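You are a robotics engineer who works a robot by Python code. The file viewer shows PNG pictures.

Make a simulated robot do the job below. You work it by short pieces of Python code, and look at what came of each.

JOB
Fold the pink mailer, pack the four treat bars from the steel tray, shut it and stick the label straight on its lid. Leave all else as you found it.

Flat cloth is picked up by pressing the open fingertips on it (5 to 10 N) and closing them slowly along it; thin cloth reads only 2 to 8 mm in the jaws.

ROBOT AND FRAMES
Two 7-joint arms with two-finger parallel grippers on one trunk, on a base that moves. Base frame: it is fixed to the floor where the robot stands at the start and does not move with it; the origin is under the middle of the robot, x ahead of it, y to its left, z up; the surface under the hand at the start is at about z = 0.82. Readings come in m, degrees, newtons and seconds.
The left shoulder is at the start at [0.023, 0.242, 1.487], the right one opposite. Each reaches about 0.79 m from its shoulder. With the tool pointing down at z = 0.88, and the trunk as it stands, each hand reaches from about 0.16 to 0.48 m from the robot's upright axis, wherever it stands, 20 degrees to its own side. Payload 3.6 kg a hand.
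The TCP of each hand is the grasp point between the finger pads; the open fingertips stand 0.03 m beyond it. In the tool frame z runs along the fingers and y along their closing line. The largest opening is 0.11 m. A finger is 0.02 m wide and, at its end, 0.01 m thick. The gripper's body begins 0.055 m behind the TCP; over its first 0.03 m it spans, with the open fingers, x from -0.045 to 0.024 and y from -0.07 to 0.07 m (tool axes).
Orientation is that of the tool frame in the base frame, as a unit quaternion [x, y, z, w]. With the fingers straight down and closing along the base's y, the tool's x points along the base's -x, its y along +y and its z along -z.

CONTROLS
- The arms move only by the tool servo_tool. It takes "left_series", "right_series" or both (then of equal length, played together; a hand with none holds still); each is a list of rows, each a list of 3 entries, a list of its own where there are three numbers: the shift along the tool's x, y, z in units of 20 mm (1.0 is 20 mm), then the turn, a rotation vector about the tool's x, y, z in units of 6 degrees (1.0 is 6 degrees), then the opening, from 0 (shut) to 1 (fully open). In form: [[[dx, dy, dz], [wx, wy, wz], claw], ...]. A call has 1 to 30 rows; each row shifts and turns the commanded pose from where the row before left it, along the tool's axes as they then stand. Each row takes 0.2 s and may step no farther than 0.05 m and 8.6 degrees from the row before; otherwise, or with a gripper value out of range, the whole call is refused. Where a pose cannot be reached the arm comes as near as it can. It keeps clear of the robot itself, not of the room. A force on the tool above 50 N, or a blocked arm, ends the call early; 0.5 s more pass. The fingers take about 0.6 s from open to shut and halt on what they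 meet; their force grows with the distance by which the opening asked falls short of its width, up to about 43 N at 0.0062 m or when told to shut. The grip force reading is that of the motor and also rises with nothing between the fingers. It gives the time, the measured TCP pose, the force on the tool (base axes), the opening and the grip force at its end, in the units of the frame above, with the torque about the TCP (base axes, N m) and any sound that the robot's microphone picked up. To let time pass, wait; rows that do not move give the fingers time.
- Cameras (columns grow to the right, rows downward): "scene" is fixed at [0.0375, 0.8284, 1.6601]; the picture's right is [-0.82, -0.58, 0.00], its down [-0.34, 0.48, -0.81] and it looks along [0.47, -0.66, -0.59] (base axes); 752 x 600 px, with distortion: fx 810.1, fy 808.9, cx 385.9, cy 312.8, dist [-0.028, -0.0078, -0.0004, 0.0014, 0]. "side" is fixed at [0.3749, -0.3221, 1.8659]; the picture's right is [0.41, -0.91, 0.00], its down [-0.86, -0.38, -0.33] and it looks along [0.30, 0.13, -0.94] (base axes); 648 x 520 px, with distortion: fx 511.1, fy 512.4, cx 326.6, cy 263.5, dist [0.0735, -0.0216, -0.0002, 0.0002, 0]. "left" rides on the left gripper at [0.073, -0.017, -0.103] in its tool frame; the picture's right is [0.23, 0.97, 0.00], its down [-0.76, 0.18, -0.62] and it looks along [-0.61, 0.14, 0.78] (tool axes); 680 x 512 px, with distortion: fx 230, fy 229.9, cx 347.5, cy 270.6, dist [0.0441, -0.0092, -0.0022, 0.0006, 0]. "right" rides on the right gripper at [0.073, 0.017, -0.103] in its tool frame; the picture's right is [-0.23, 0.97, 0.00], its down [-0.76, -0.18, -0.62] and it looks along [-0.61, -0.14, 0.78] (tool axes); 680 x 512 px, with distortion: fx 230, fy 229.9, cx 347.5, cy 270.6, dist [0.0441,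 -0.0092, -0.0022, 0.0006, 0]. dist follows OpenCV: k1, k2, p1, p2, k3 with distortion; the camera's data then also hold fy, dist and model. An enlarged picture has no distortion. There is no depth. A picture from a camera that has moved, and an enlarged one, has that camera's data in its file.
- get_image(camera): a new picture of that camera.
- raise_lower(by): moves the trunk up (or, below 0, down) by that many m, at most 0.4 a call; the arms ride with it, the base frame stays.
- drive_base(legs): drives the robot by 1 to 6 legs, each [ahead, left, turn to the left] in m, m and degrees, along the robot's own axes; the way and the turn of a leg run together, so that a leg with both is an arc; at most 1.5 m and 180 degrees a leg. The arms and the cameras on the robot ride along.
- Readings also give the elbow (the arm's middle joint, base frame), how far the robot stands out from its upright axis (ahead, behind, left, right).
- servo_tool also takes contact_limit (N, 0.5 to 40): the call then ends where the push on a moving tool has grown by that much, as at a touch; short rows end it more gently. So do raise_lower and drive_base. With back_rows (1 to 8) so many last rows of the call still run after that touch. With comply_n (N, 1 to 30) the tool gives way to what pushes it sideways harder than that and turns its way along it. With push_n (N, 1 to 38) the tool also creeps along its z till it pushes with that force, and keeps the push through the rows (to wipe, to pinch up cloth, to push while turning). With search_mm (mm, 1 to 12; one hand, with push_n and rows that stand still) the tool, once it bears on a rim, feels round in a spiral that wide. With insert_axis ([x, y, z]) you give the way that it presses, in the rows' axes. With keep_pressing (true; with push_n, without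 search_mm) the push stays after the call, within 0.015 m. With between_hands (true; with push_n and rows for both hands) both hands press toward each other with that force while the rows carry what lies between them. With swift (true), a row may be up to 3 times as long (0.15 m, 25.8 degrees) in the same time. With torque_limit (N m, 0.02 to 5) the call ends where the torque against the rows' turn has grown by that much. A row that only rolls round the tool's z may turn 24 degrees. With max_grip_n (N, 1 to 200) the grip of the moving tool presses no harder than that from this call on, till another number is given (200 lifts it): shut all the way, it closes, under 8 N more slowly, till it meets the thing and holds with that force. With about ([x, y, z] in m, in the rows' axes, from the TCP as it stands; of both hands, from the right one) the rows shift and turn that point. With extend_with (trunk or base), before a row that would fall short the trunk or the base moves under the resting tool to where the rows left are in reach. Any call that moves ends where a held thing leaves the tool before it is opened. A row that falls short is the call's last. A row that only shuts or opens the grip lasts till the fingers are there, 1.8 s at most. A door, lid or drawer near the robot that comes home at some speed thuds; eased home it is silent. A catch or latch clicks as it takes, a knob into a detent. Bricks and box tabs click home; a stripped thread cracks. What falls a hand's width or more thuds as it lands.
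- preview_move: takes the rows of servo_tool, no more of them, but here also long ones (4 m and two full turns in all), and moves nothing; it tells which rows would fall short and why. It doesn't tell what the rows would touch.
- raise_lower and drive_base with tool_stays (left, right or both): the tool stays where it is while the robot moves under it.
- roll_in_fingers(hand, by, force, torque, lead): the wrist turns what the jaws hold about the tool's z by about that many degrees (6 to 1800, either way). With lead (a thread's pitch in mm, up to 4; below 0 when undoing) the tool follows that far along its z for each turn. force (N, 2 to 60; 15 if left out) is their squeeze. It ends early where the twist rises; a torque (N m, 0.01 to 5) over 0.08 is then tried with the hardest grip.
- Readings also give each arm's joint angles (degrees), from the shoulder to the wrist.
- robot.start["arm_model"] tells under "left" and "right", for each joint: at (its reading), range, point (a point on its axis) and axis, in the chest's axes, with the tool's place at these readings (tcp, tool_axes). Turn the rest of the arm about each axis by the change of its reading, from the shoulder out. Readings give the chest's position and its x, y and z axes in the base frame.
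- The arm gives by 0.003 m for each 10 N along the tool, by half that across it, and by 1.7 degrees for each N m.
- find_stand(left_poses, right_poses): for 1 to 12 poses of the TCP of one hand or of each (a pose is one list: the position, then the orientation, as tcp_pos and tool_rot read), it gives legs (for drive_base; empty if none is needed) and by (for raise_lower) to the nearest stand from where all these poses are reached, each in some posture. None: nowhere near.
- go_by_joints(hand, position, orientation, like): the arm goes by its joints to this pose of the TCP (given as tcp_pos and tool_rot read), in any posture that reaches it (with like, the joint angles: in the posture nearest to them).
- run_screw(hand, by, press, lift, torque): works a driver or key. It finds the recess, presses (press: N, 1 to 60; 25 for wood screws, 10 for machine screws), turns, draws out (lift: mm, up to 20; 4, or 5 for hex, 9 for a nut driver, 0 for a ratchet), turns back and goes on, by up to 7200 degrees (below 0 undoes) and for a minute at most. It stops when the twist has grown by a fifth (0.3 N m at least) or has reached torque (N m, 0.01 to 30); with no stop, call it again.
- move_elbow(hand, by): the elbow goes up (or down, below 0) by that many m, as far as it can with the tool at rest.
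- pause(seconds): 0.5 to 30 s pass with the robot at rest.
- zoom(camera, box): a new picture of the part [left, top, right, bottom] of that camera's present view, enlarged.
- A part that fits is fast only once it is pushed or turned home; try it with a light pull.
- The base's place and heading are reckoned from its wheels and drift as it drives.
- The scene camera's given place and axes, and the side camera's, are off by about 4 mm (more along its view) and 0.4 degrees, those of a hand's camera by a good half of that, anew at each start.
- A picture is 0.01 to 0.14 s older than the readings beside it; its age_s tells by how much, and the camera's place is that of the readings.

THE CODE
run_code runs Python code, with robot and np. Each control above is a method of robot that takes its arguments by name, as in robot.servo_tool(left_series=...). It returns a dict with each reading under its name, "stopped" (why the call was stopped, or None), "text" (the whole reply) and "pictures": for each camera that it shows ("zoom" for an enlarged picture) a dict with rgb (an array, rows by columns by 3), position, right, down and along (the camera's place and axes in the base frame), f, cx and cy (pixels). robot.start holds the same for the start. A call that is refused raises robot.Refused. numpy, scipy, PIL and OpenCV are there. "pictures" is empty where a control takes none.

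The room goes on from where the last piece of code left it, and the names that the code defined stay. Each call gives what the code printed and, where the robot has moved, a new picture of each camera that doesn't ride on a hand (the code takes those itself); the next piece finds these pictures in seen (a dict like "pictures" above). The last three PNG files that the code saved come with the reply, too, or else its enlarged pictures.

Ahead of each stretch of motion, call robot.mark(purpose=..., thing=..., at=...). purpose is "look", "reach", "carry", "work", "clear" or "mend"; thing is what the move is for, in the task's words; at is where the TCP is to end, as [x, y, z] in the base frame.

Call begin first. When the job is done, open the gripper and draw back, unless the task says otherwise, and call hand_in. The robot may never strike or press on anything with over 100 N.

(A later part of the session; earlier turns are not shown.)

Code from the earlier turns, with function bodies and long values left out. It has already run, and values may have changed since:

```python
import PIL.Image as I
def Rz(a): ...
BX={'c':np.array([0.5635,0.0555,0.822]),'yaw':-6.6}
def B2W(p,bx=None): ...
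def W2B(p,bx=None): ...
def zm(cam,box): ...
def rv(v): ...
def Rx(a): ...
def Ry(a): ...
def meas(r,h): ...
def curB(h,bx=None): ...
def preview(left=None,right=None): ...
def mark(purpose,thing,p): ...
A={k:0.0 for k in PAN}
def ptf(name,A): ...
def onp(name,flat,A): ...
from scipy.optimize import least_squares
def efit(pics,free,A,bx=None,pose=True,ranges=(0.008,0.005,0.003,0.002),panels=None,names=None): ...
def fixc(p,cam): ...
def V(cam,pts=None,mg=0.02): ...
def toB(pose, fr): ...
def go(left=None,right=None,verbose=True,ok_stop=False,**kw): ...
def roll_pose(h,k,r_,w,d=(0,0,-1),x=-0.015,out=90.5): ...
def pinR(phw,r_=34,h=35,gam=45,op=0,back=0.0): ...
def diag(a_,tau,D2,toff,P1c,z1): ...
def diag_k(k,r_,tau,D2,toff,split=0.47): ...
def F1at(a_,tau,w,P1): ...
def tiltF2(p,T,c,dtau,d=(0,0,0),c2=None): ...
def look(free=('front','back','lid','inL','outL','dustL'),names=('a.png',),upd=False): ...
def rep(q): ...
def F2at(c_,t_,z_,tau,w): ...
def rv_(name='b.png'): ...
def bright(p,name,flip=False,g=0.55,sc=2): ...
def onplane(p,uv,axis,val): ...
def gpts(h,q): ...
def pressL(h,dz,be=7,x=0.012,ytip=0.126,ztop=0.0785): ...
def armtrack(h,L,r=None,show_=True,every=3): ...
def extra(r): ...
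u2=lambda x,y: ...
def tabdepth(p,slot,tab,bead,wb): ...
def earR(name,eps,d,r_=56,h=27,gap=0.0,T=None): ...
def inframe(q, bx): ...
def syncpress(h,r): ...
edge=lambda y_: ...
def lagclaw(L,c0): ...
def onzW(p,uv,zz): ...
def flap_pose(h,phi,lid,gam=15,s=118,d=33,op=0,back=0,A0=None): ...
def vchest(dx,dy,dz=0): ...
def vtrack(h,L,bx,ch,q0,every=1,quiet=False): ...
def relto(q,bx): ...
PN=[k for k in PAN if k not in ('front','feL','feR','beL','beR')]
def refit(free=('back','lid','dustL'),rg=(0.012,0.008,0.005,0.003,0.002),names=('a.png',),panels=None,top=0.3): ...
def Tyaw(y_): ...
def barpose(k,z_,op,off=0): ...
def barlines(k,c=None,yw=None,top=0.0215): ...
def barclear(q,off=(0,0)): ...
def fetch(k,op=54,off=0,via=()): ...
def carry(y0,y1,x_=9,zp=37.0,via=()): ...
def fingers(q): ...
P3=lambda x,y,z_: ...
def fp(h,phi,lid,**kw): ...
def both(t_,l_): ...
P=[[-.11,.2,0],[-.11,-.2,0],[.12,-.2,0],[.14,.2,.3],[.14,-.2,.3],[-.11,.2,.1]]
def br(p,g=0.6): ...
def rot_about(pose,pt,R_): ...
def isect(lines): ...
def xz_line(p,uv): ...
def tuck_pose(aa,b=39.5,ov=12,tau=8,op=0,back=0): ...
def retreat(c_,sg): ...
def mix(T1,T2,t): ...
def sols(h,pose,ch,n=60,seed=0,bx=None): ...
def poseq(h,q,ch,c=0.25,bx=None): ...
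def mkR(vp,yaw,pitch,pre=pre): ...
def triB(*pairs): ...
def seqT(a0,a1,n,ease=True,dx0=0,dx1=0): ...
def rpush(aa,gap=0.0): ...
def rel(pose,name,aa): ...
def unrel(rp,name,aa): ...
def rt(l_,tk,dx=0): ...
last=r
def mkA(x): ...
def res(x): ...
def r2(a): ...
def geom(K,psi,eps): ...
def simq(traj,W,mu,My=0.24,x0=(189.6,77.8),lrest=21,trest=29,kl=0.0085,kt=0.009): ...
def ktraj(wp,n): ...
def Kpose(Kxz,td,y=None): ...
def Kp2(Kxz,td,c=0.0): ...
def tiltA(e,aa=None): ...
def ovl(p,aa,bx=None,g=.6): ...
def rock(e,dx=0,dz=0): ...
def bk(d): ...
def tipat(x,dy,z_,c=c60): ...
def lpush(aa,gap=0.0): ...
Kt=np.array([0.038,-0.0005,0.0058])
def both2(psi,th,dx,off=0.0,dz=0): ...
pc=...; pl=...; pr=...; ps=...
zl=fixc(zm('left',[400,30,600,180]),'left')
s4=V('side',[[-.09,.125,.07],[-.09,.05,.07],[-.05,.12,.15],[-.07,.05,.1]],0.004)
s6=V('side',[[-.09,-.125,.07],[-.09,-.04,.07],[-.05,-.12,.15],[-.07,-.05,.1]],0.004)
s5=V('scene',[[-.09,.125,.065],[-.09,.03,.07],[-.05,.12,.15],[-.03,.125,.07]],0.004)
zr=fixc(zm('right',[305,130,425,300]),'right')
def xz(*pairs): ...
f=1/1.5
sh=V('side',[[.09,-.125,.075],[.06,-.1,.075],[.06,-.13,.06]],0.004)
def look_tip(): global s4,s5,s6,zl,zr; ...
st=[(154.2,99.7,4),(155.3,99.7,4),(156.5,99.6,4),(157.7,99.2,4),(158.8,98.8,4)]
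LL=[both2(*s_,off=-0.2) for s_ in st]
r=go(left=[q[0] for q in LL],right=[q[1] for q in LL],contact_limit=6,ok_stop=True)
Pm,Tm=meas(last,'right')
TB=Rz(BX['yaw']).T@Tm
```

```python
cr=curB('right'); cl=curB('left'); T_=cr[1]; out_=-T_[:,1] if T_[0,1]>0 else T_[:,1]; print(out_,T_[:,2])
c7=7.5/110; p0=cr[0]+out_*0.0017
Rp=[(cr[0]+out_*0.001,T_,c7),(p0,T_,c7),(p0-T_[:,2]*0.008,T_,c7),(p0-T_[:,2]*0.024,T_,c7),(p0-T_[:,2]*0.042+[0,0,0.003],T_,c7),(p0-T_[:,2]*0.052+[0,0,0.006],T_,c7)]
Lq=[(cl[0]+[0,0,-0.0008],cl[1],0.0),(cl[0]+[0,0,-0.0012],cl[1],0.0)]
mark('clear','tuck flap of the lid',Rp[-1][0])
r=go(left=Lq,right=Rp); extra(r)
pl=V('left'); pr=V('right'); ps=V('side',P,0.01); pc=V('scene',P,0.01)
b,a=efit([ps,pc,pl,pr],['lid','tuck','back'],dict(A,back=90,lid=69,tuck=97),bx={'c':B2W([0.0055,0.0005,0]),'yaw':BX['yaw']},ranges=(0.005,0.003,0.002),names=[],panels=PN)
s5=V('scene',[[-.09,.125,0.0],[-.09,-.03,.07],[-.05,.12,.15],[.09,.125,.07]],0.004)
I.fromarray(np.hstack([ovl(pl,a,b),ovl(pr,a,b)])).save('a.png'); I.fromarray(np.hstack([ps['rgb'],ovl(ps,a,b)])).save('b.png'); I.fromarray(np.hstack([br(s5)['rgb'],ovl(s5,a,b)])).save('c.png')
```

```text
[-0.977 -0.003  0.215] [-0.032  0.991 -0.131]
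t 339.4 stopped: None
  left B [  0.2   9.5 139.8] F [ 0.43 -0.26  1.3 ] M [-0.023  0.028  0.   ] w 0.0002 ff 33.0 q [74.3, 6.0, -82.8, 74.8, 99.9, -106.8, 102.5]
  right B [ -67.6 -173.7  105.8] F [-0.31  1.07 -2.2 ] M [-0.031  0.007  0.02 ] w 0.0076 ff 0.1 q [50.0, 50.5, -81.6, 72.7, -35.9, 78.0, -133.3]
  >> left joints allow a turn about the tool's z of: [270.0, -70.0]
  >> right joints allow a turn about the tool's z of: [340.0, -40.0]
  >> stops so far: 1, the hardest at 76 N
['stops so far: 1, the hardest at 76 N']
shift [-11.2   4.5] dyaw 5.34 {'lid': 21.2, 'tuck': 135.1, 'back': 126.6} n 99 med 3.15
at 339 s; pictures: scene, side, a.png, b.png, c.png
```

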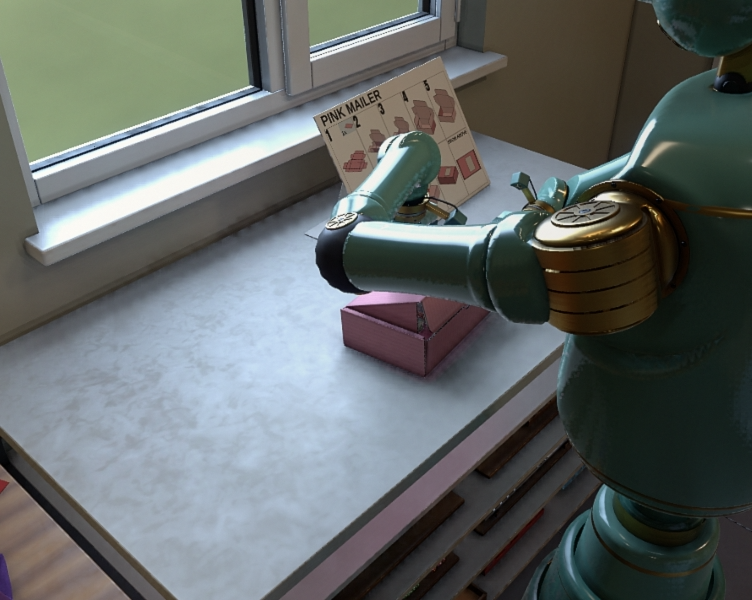

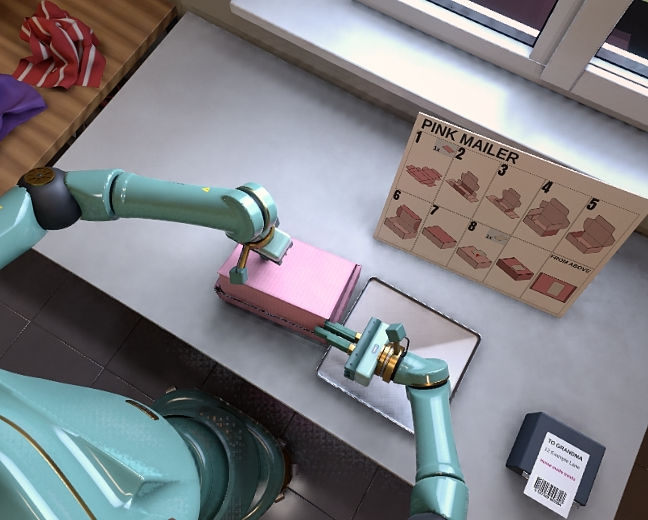

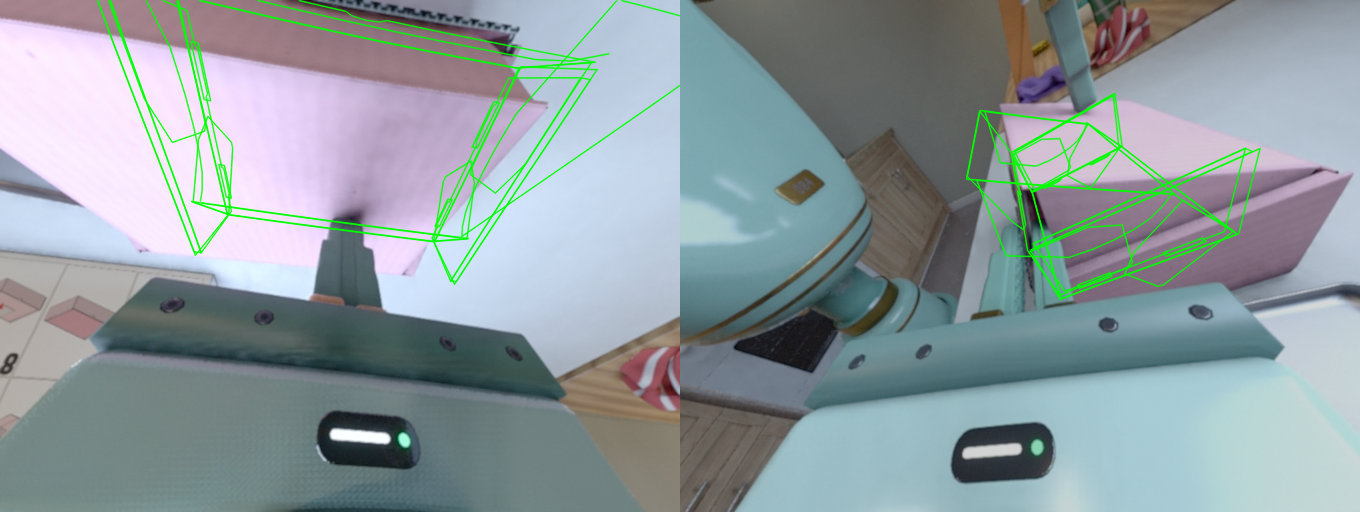

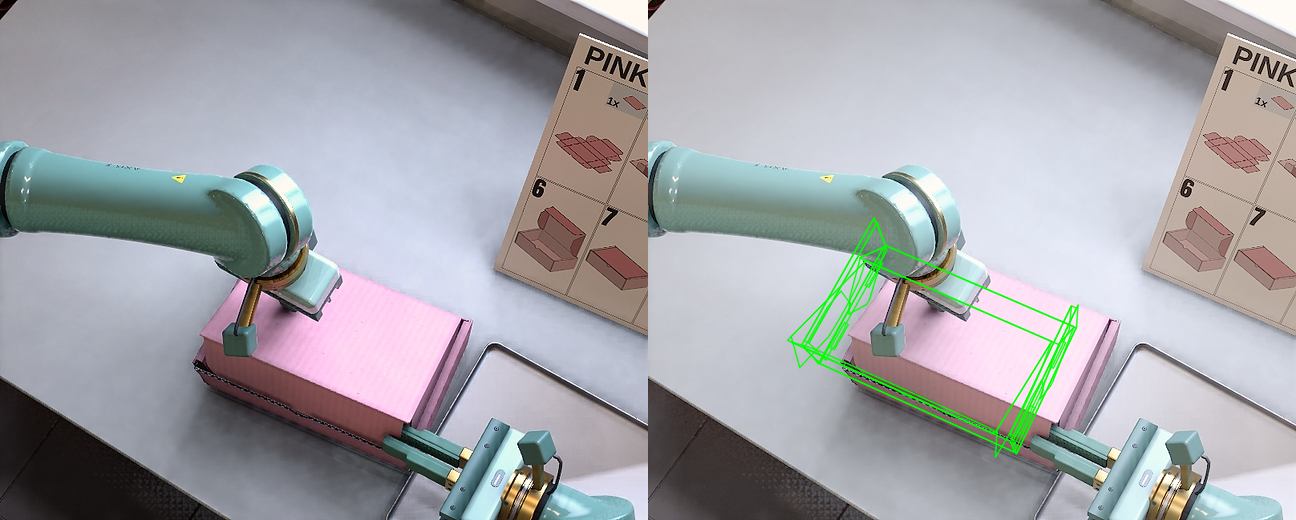

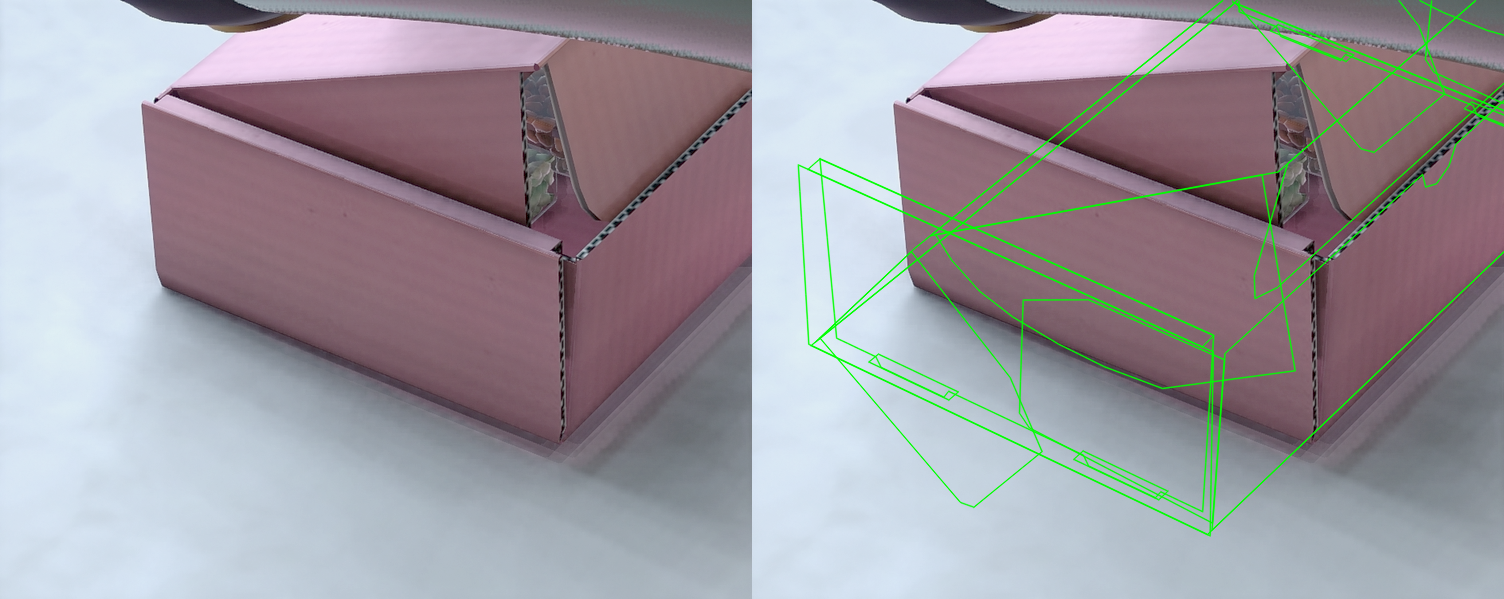

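```python
zr=fixc(zm('right',[290,140,450,320]),'right')
s6=V('side',[[-.09,-.19,.05],[-.09,-.12,.07],[-.03,-.19,.14],[-.03,-.12,.14],[-.03,-.2,0]],0.004)
obs=[(ps,'lid',(306.5,112.5),(200,334)),(ps,'lid',(306.5,-112.5),(407,424)),(ps,'front',(-151.5,120.5),(195,365)),(ps,'outR',(80.5,-196.5),(472,321)),
     (s5,'lid',(306.5,112.5),(537,68)),(s5,'front',(-151.5,120.5),(574,261)),(s5,'base',(-79,123),(562,440)),(s5,'base',(79.5,123),(160,285)),(s5,'outL',(80.5,196.5),(143,101)),(s5,'back',(152.5,112.5),(171,91)),
     (pl,'lid',(306.5,112.5),(547,104)),(pl,'front',(-151.5,120.5),(518,31)),(pr,'outR',(80.5,-196.5),(672,173)),(pr,'base',(79.5,-123),(609,272))]
def mkA(x):
    R0=Rz(x[5])@Rx(x[4])@Ry(-x[3]); return dict(A,R0=R0,t0=np.array(x[:3])/1000,back=x[6],lid=x[7],dustL=89,dustR=89,tuck=99)
s=least_squares(res,[10,-45,5,-3,0,5,90,69],loss='soft_l1',f_scale=1.5); X=s.x; print(X.round(1),np.abs(res(X)).round(1))
At=mkA(X)
for nm,k,f in [('F L','base',(-79,123)),('F R','base',(-79,-123)),('G L','base',(79.5,123)),('G R','base',(79.5,-123)),('K R','lid',(306.5,-112.5)),('K L','lid',(306.5,112.5))]: print(nm,(onp(k,f,At)*1000).round(1))
Pm,Tm=meas(last,'right'); TB=Rz(BX['yaw']).T@Tm; tip=W2B(Pm)+TB[:,2]*.03; R_,t_=ptf('tuck',At); print('tip in tuck frame',((tip-t_)@R_*1000).round(1),(R_.T@TB).round(2))
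I.fromarray(np.hstack([br(zr,.55)['rgb'],ovl(zr,At,g=.55)])).save('a.png'); bright(s6,'b.png',g=.6,sc=1.6); I.fromarray(ovl(s5,At)).save('c.png')
```

```text
[-10.3 -45.    3.7  -2.5  -0.7   6.4  91.7  65.8] [1.7 0.7 0.5 0.9 0.6 1.8 1.3 1.2 0.6 0.  0.3 1.1 0.1 0.1 1.2 1.3 0.7 0.1 0.4 0.6 0.7 0.2 2.2 2.3 3.2 0.1 0.2 0.2 1.6]
F L [-102.5   68.4    5.7]
F R [ -74.9 -176.1    8.6]
G L [54.9 86.1 -1.1]
G R [  82.5 -158.4    1.7]
K R [ -56.5 -161.9  139.6]
K L [-81.8  61.7 137. ]
tip in tuck frame [345.2 -92.9   0.8] [[-0.99 -0.07  0.09]
 [ 0.1  -0.11  0.99]
 [-0.06  0.99  0.11]]
at 339 s; pictures: a.png, b.png, c.png
```

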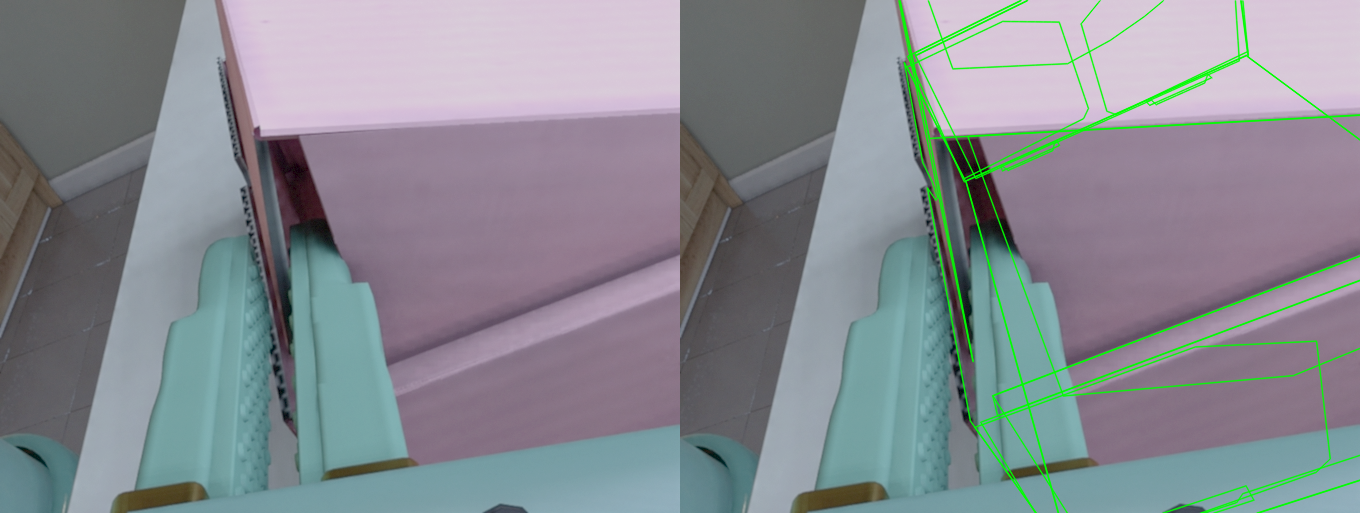

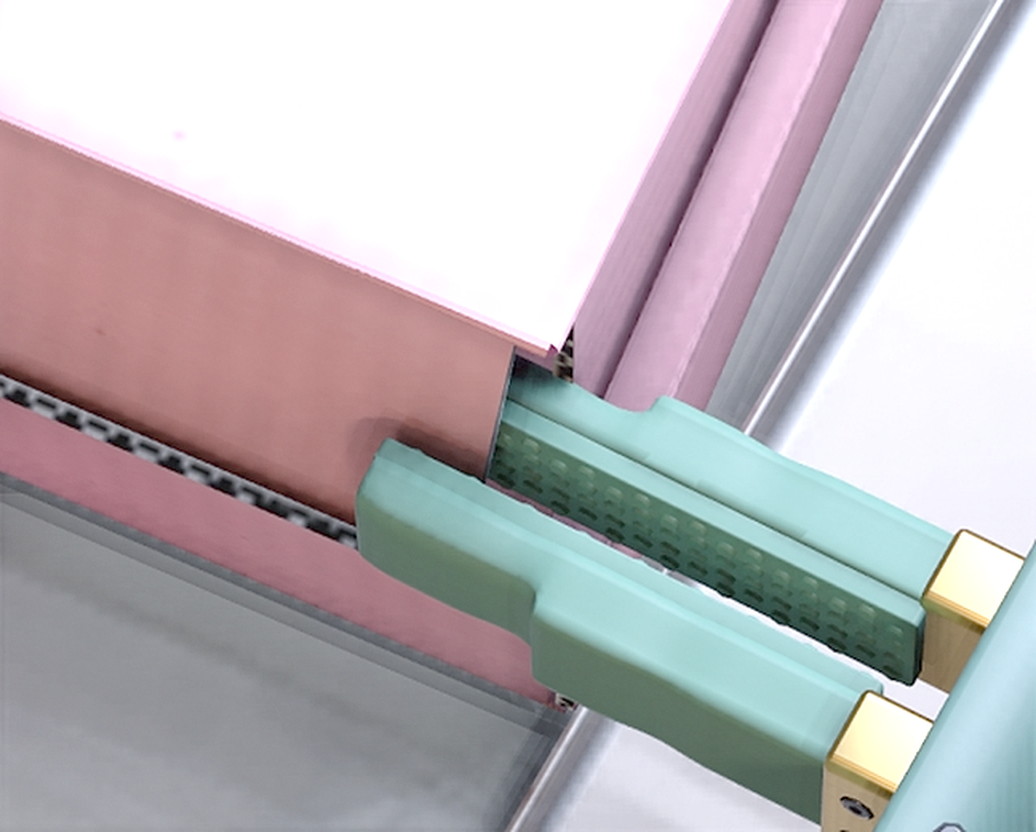

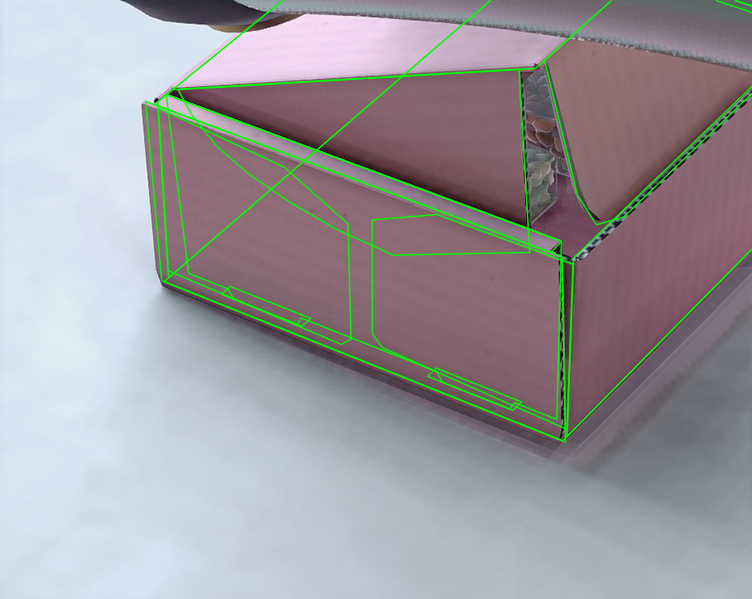

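```python
cr=curB('right'); cl=curB('left'); piv=cr[0]+cr[1][:,2]*0.02
inn=-out_
def mv(yaw,d,c,roll=0):
    p,T,_=rot_about(cr,piv,Rz(yaw)@Ry(roll)); return (p+np.array(d)/1000+inn*0.001,T,c)
Rp=[mv(3,[0,1,-4],c7,0.4),mv(5.5,[0,2,-7.5],c7,0.8),mv(5.5,[0,2,-8],0,0.8),mv(5,[0,7,-8],0,0.8),mv(3.5,[0,19,-8],0,0.8),mv(2,[0,32,-8],0,0.8),mv(0.6,[0,44,-8],0,0.8),mv(0,[0,49,-8],0,0.8)]
Lq=[(cl[0]+[0,0,z_/1000],cl[1],0.0) for z_ in (0,0,0,0.5,1.5,2.8,3.6,4)]
t=preview(left=Lq,right=Rp)['text']
mark('mend','mailer',Rp[-1][0])
if 'every row' in t:
    r=go(left=Lq,right=Rp); extra(r)
    pl=V('left'); pr=V('right'); ps=V('side',P,0.01); pc=V('scene',P,0.01)
    b,a=efit([ps,pc,pl,pr],['lid'],dict(A,back=91,lid=66.5,tuck=99.5),bx={'c':B2W([0.0055,0.0,0]),'yaw':BX['yaw']},ranges=(0.006,0.003,0.002),names=[],panels=PN)
    s5=V('scene',[[-.09,.125,0.0],[-.09,-.03,.07],[-.05,.12,.15],[.09,.125,.07]],0.004); zr=fixc(zm('right',[290,140,450,320]),'right')
    I.fromarray(np.hstack([ovl(pl,a,b)[:512],br(zr)['rgb'][:512]])).save('a.png'); I.fromarray(np.hstack([ps['rgb'],ovl(ps,a,b)])).save('b.png'); I.fromarray(np.hstack([br(s5)['rgb'],ovl(s5,a,b)])).save('c.png')
```

```text
every row is in reach
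t 342.0 stopped: None
  left B [  1.6  10.  144. ] F [-0.78  0.72 -0.2 ] M [-0.011  0.009 -0.01 ] w 0.0002 ff 32.8 q [74.7, 6.0, -82.8, 75.1, 100.5, -107.3, 102.9]
  right B [ -67.3 -127.    97.8] F [ 0.13 -0.29  0.  ] M [-0.001  0.201  0.01 ] w 0.0016 ff 42.9 q [48.6, 45.6, -80.6, 74.1, -35.3, 71.2, -128.9]
  >> left joints allow a turn about the tool's z of: [270.0, -70.0]
  >> right joints allow a turn about the tool's z of: [340.0, -50.0]
  >> stops so far: 1, the hardest at 76 N
['stops so far: 1, the hardest at 76 N']
shift [ 4.6 -0.7] dyaw 0.53 {'lid': 65.3} n 199 med 0.51
at 342 s; pictures: scene, side, a.png, b.png, c.png
```

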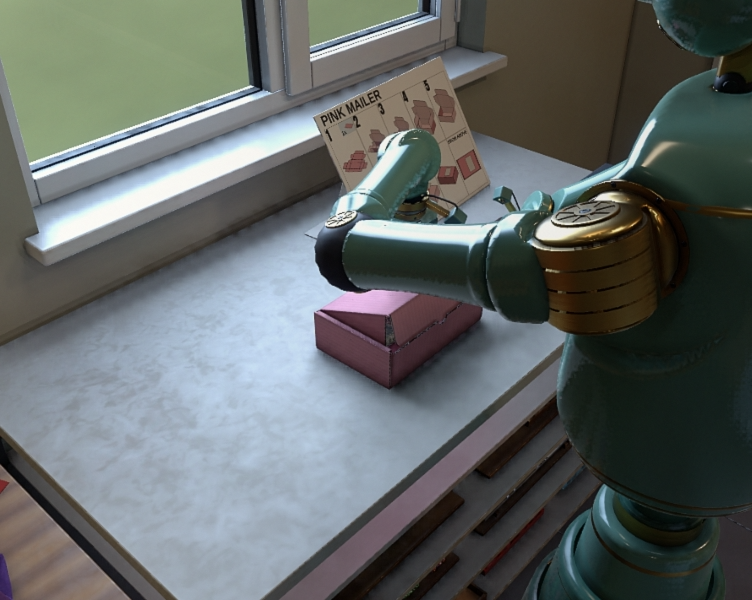

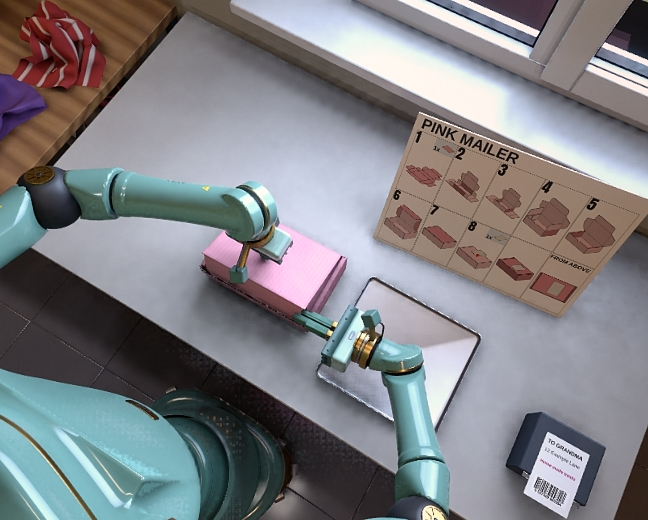

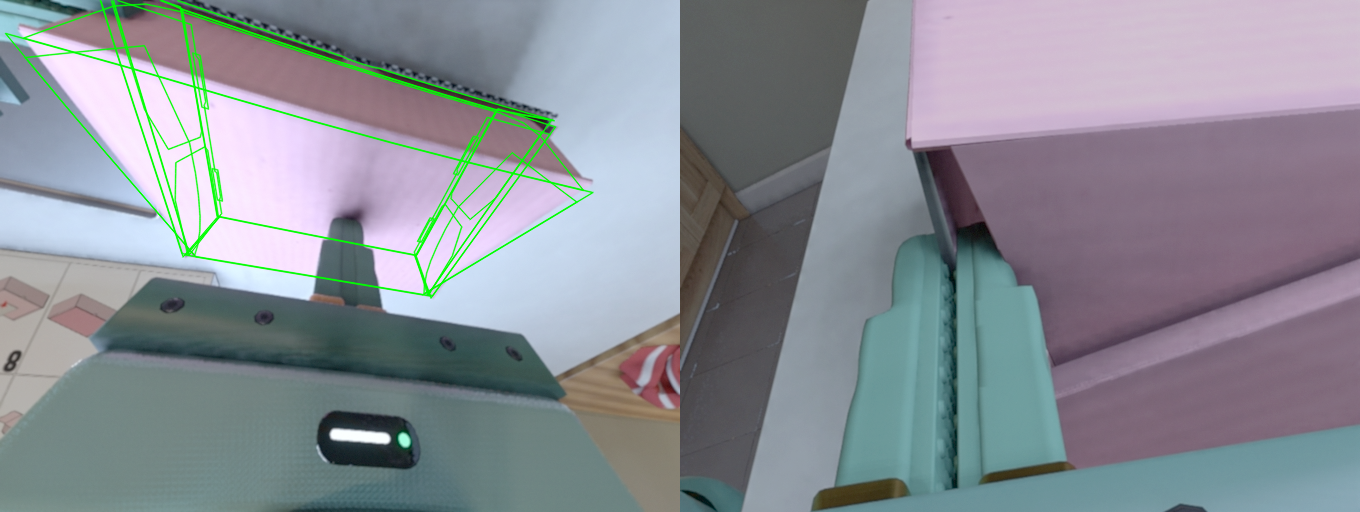

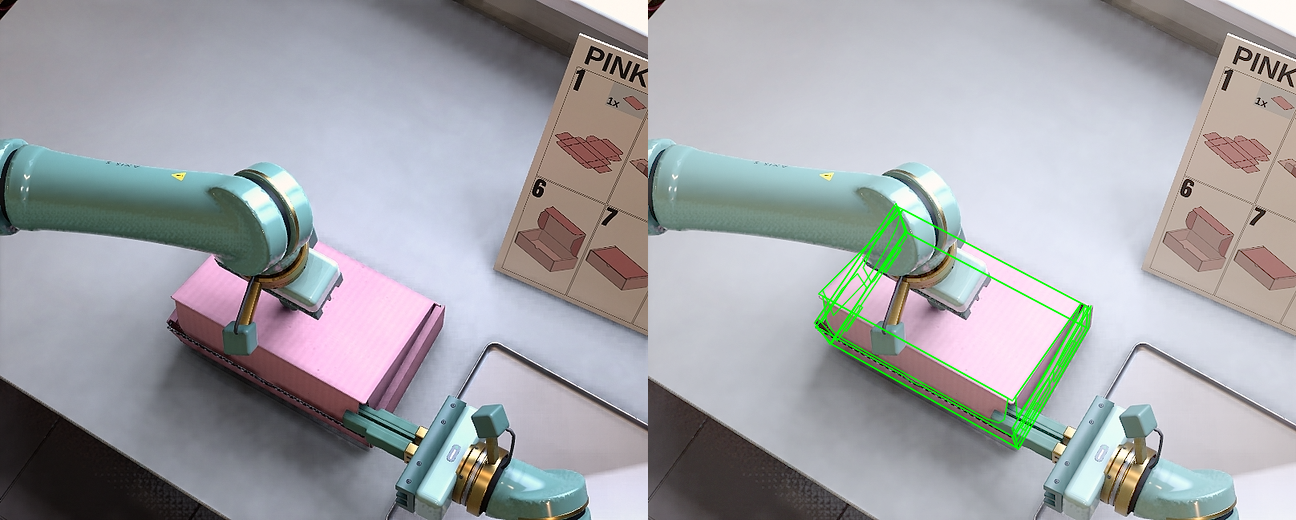

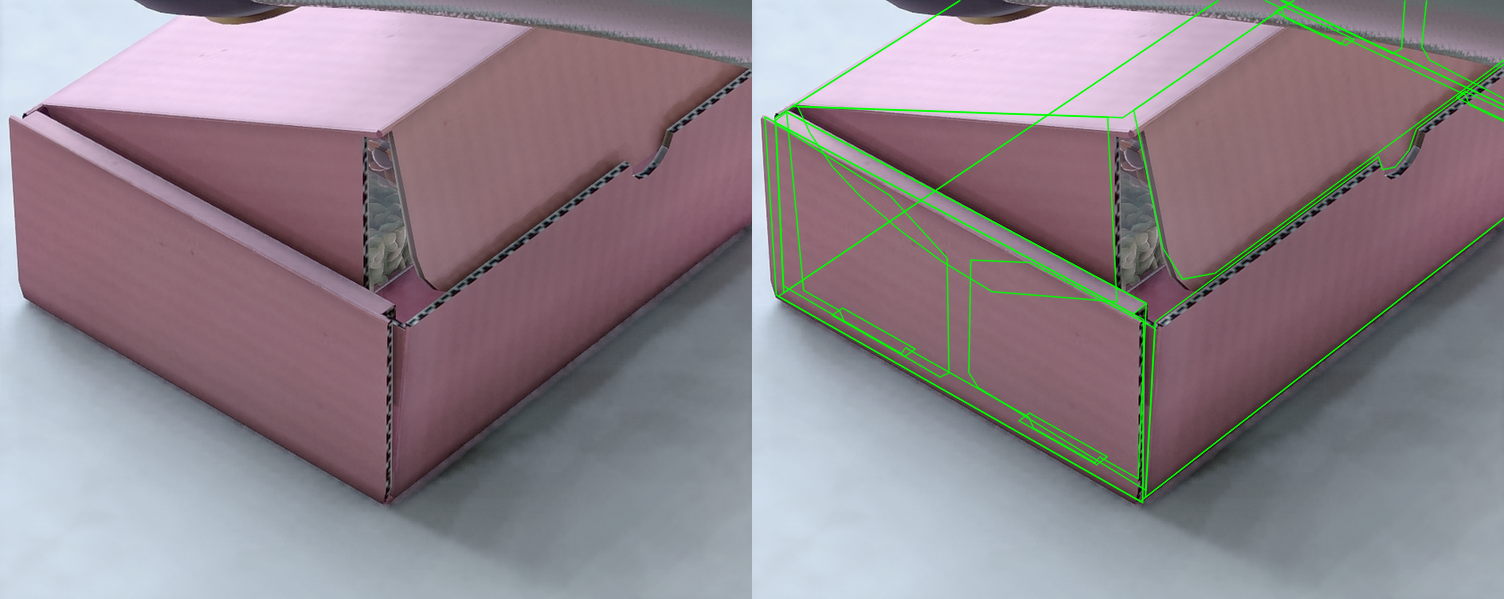

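```python
cl=curB('left')
r=go(left=[(cl[0]+[0,0,-d/1000],cl[1],0.0) for d in (1.5,3,4,5,6,7)],contact_limit=2.5,ok_stop=True)
cr=curB('right'); T_=cr[1]; out_=-T_[:,1] if T_[0,1]>0 else T_[:,1]; dn=-T_[:,0]*1.0; dn[1]=0; dn/=np.linalg.norm(dn); print(out_,dn)
c15=15/110
piv=cr[0]+T_[:,2]*0.0195-out_*0.0008; print('pivot',piv*1000)
def rel_pose(shift,down,yaw,c,pull=0):
    p,T,_=rot_about((cr[0]+out_*shift/1000,T_,c),piv,rv(-dn*np.radians(yaw)))
    return (p+dn*down/1000-T[:,2]*pull/1000,T,c)
Rp=[rel_pose(2.8,0,0,0),rel_pose(6.3,0.5,0,7.6/110),rel_pose(6.4,3,-3,c15),rel_pose(6.4,6,-8,c15),rel_pose(6.4,7.3,-12,c15)]
print([(q[0]*1000).round(1) for q in Rp],Rp[-1][1][:,2])
t=preview(right=Rp)['text']
mark('clear','tuck flap of the lid',rel_pose(6.4,7.3,-12,c15,40)[0])
if 'every row' in t:
    r=go(right=Rp); extra(r)
    s5=V('scene',[[-.09,.125,0.0],[-.09,-.03,.07],[-.05,.12,.15],[.09,.125,.07]],0.004); zr=fixc(zm('right',[280,140,450,320]),'right')
    s6=V('side',[[-.09,-.16,.05],[-.09,-.08,.07],[-.03,-.16,.14],[-.03,-.08,.14]],0.004)
    bright(zr,'a.png',sc=1.3); bright(s6,'b.png',g=.6,sc=1.3); bright(s5,'c.png',sc=1)
```

```text
t 343.2 stopped: stopped in row 3 (left hand): the force on the tool changed by as much as was asked; the commanded pose now lies on the row's line, as far along as the tool got
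  left B [ -0.1   9.6 142.5] F [-1.21  0.07 -0.5 ] M [-0.011  0.009 -0.02 ] w 0.0002 ff 33.1 q [74.6, 6.0, -82.8, 75.1, 100.4, -107.2, 102.8]
  right B [ -66.4 -126.2   97.9] F [-0.64  0.34  0.7 ] M [0.01  0.192 0.07 ] w 0.0016 ff 42.8 q [48.6, 45.8, -80.6, 74.6, -35.1, 70.4, -128.1]
  >> left joints allow a turn about the tool's z of: [270.0, -70.0]
  >> stops so far: 1, the hardest at 76 N
  >> stopped in row 3 (left hand): the force on the tool changed by as much as was asked; the commanded pose now lies on the row's line, as far along as the tool got
[-0.973 -0.003  0.229] [-0.228  0.    -0.974]
pivot [ -68.097 -108.505   95.041]
[array([ -71. , -127.8,   98.4]), array([ -74.5, -127.8,   98.7]), array([ -76.1, -127.4,   96.5]), array([ -78.4, -126.7,   94. ]), array([ -79.9, -125.9,   93. ])] [ 0.167  0.97  -0.177]
every row is in reach
t 344.7 stopped: None
  left B [  0.1   9.7 142.5] F [ 0.53 -0.25  1.  ] M [-0.032  0.017  0.01 ] w 0.0002 ff 33.8 q [74.6, 6.0, -82.8, 75.1, 100.4, -107.2, 102.8]
  right B [ -76.9 -124.5   93.9] F [0.36 0.44 0.3 ] M [ 0.01   0.001 -0.01 ] w 0.0143 ff 0.1 q [41.0, 52.0, -75.8, 88.0, -27.1, 49.0, -123.2]
  >> right joints allow a turn about the tool's z of: [340.0, -60.0]
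  >> stops so far: 1, the hardest at 76 N
['stops so far: 1, the hardest at 76 N']
at 345 s; pictures: scene, side, a.png, b.png, c.png
```

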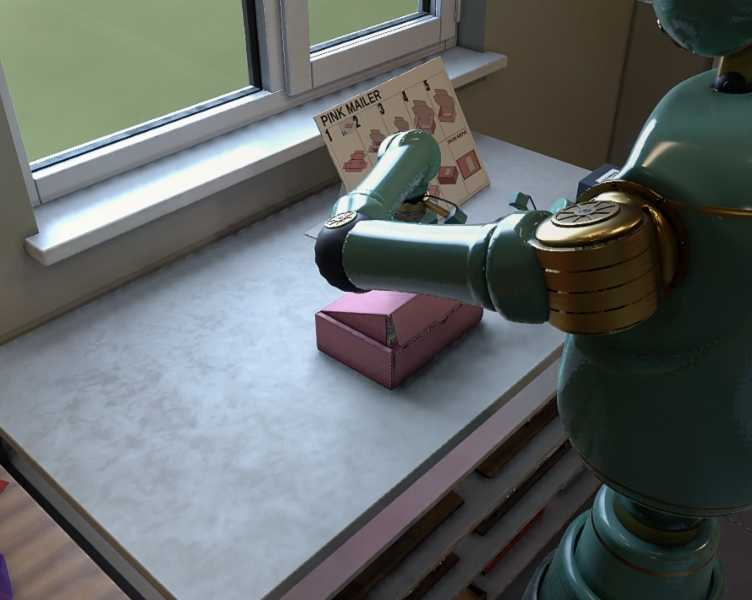

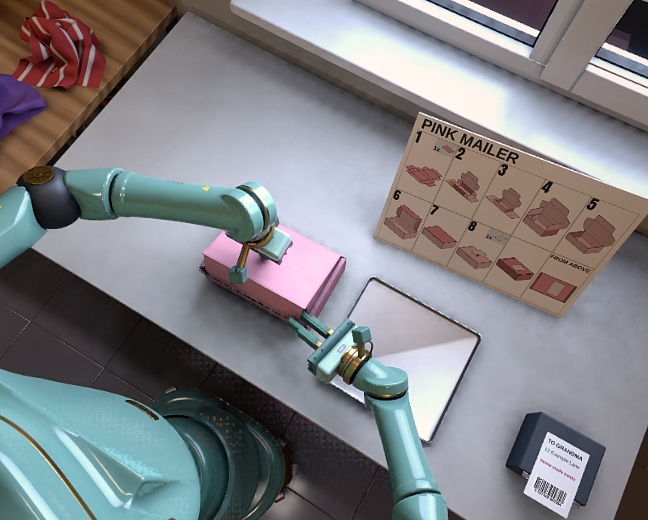

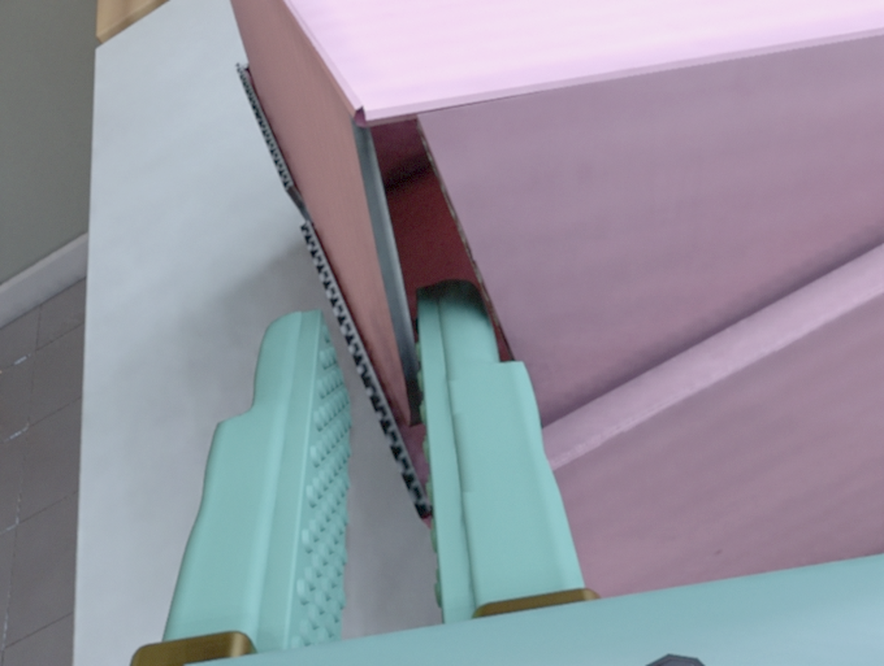

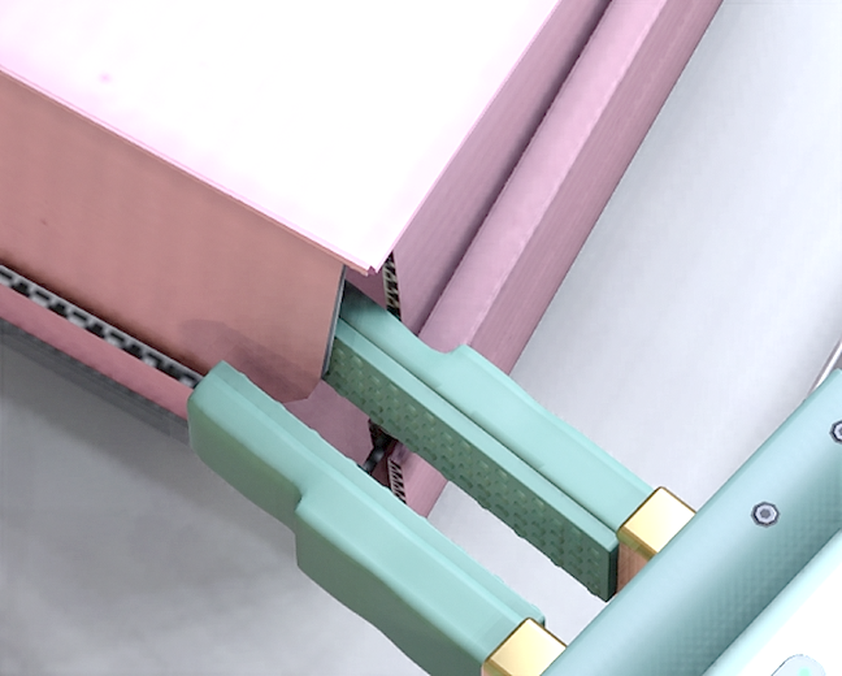

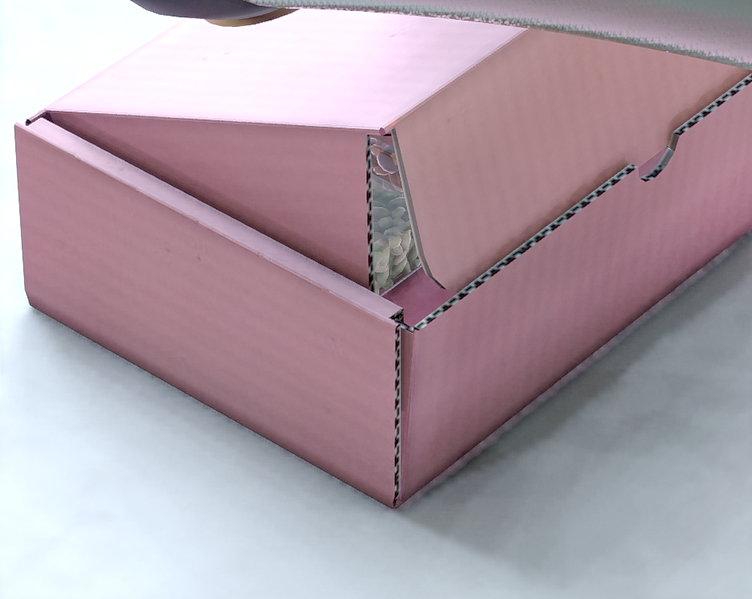

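```python
cr=curB('right'); cl=curB('left'); Pm,Tm=meas(last,'right'); print(((cr[0]-W2B(Pm))*1000).round(1))
Rp=[(cr[0]-cr[1][:,2]*d/1000+[0.0004,0,0],cr[1],cr[2]) for d in (3,9,17,27,34)]
Lq=[(cl[0]+[0,0,-0.0006],cl[1],0.0)]
r=go(left=Lq,right=Rp); extra(r)
pl=V('left'); pr=V('right'); ps=V('side',P,0.01); pc=V('scene',P,0.01)
b,a=efit([ps,pc,pl,pr],['lid'],dict(A,back=90,lid=67.3,tuck=97.5),bx={'c':B2W([0.002,-0.001,0]),'yaw':BX['yaw']},ranges=(0.005,0.003,0.002),names=[],panels=PN)
s5=V('scene',[[-.09,.125,0.0],[-.09,-.03,.07],[-.05,.12,.15],[.09,.125,.07]],0.004)
I.fromarray(np.hstack([ovl(pl,a,b),ovl(pr,a,b)])).save('a.png'); I.fromarray(np.hstack([ps['rgb'],ovl(ps,a,b)])).save('b.png'); I.fromarray(np.hstack([br(s5)['rgb'],ovl(s5,a,b)])).save('c.png')
```

```text
[-3.  -1.5 -0.9]
t 346.1 stopped: None
  left B [  1.2   9.  141.9] F [0.4  0.95 1.5 ] M [-0.007 -0.031 -0.04 ] w 0.0002 ff 33.1 q [74.6, 6.0, -82.8, 74.8, 100.3, -107.1, 102.7]
  right B [ -83.2 -156.4   98.9] F [-0.9 -1.  -0.3] M [-0.021  0.008  0.03 ] w 0.0143 ff 0.1 q [40.0, 56.0, -74.6, 88.0, -27.5, 53.7, -125.2]
  >> left joints allow a turn about the tool's z of: [270.0, -70.0]
  >> right joints allow a turn about the tool's z of: [340.0, -60.0]
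  >> stops so far: 1, the hardest at 76 N
['stops so far: 1, the hardest at 76 N']
shift [ 2.4 -0.7] dyaw 0.86 {'lid': 66.1} n 286 med 0.59
at 346 s; pictures: scene, side, a.png, b.png, c.png
```

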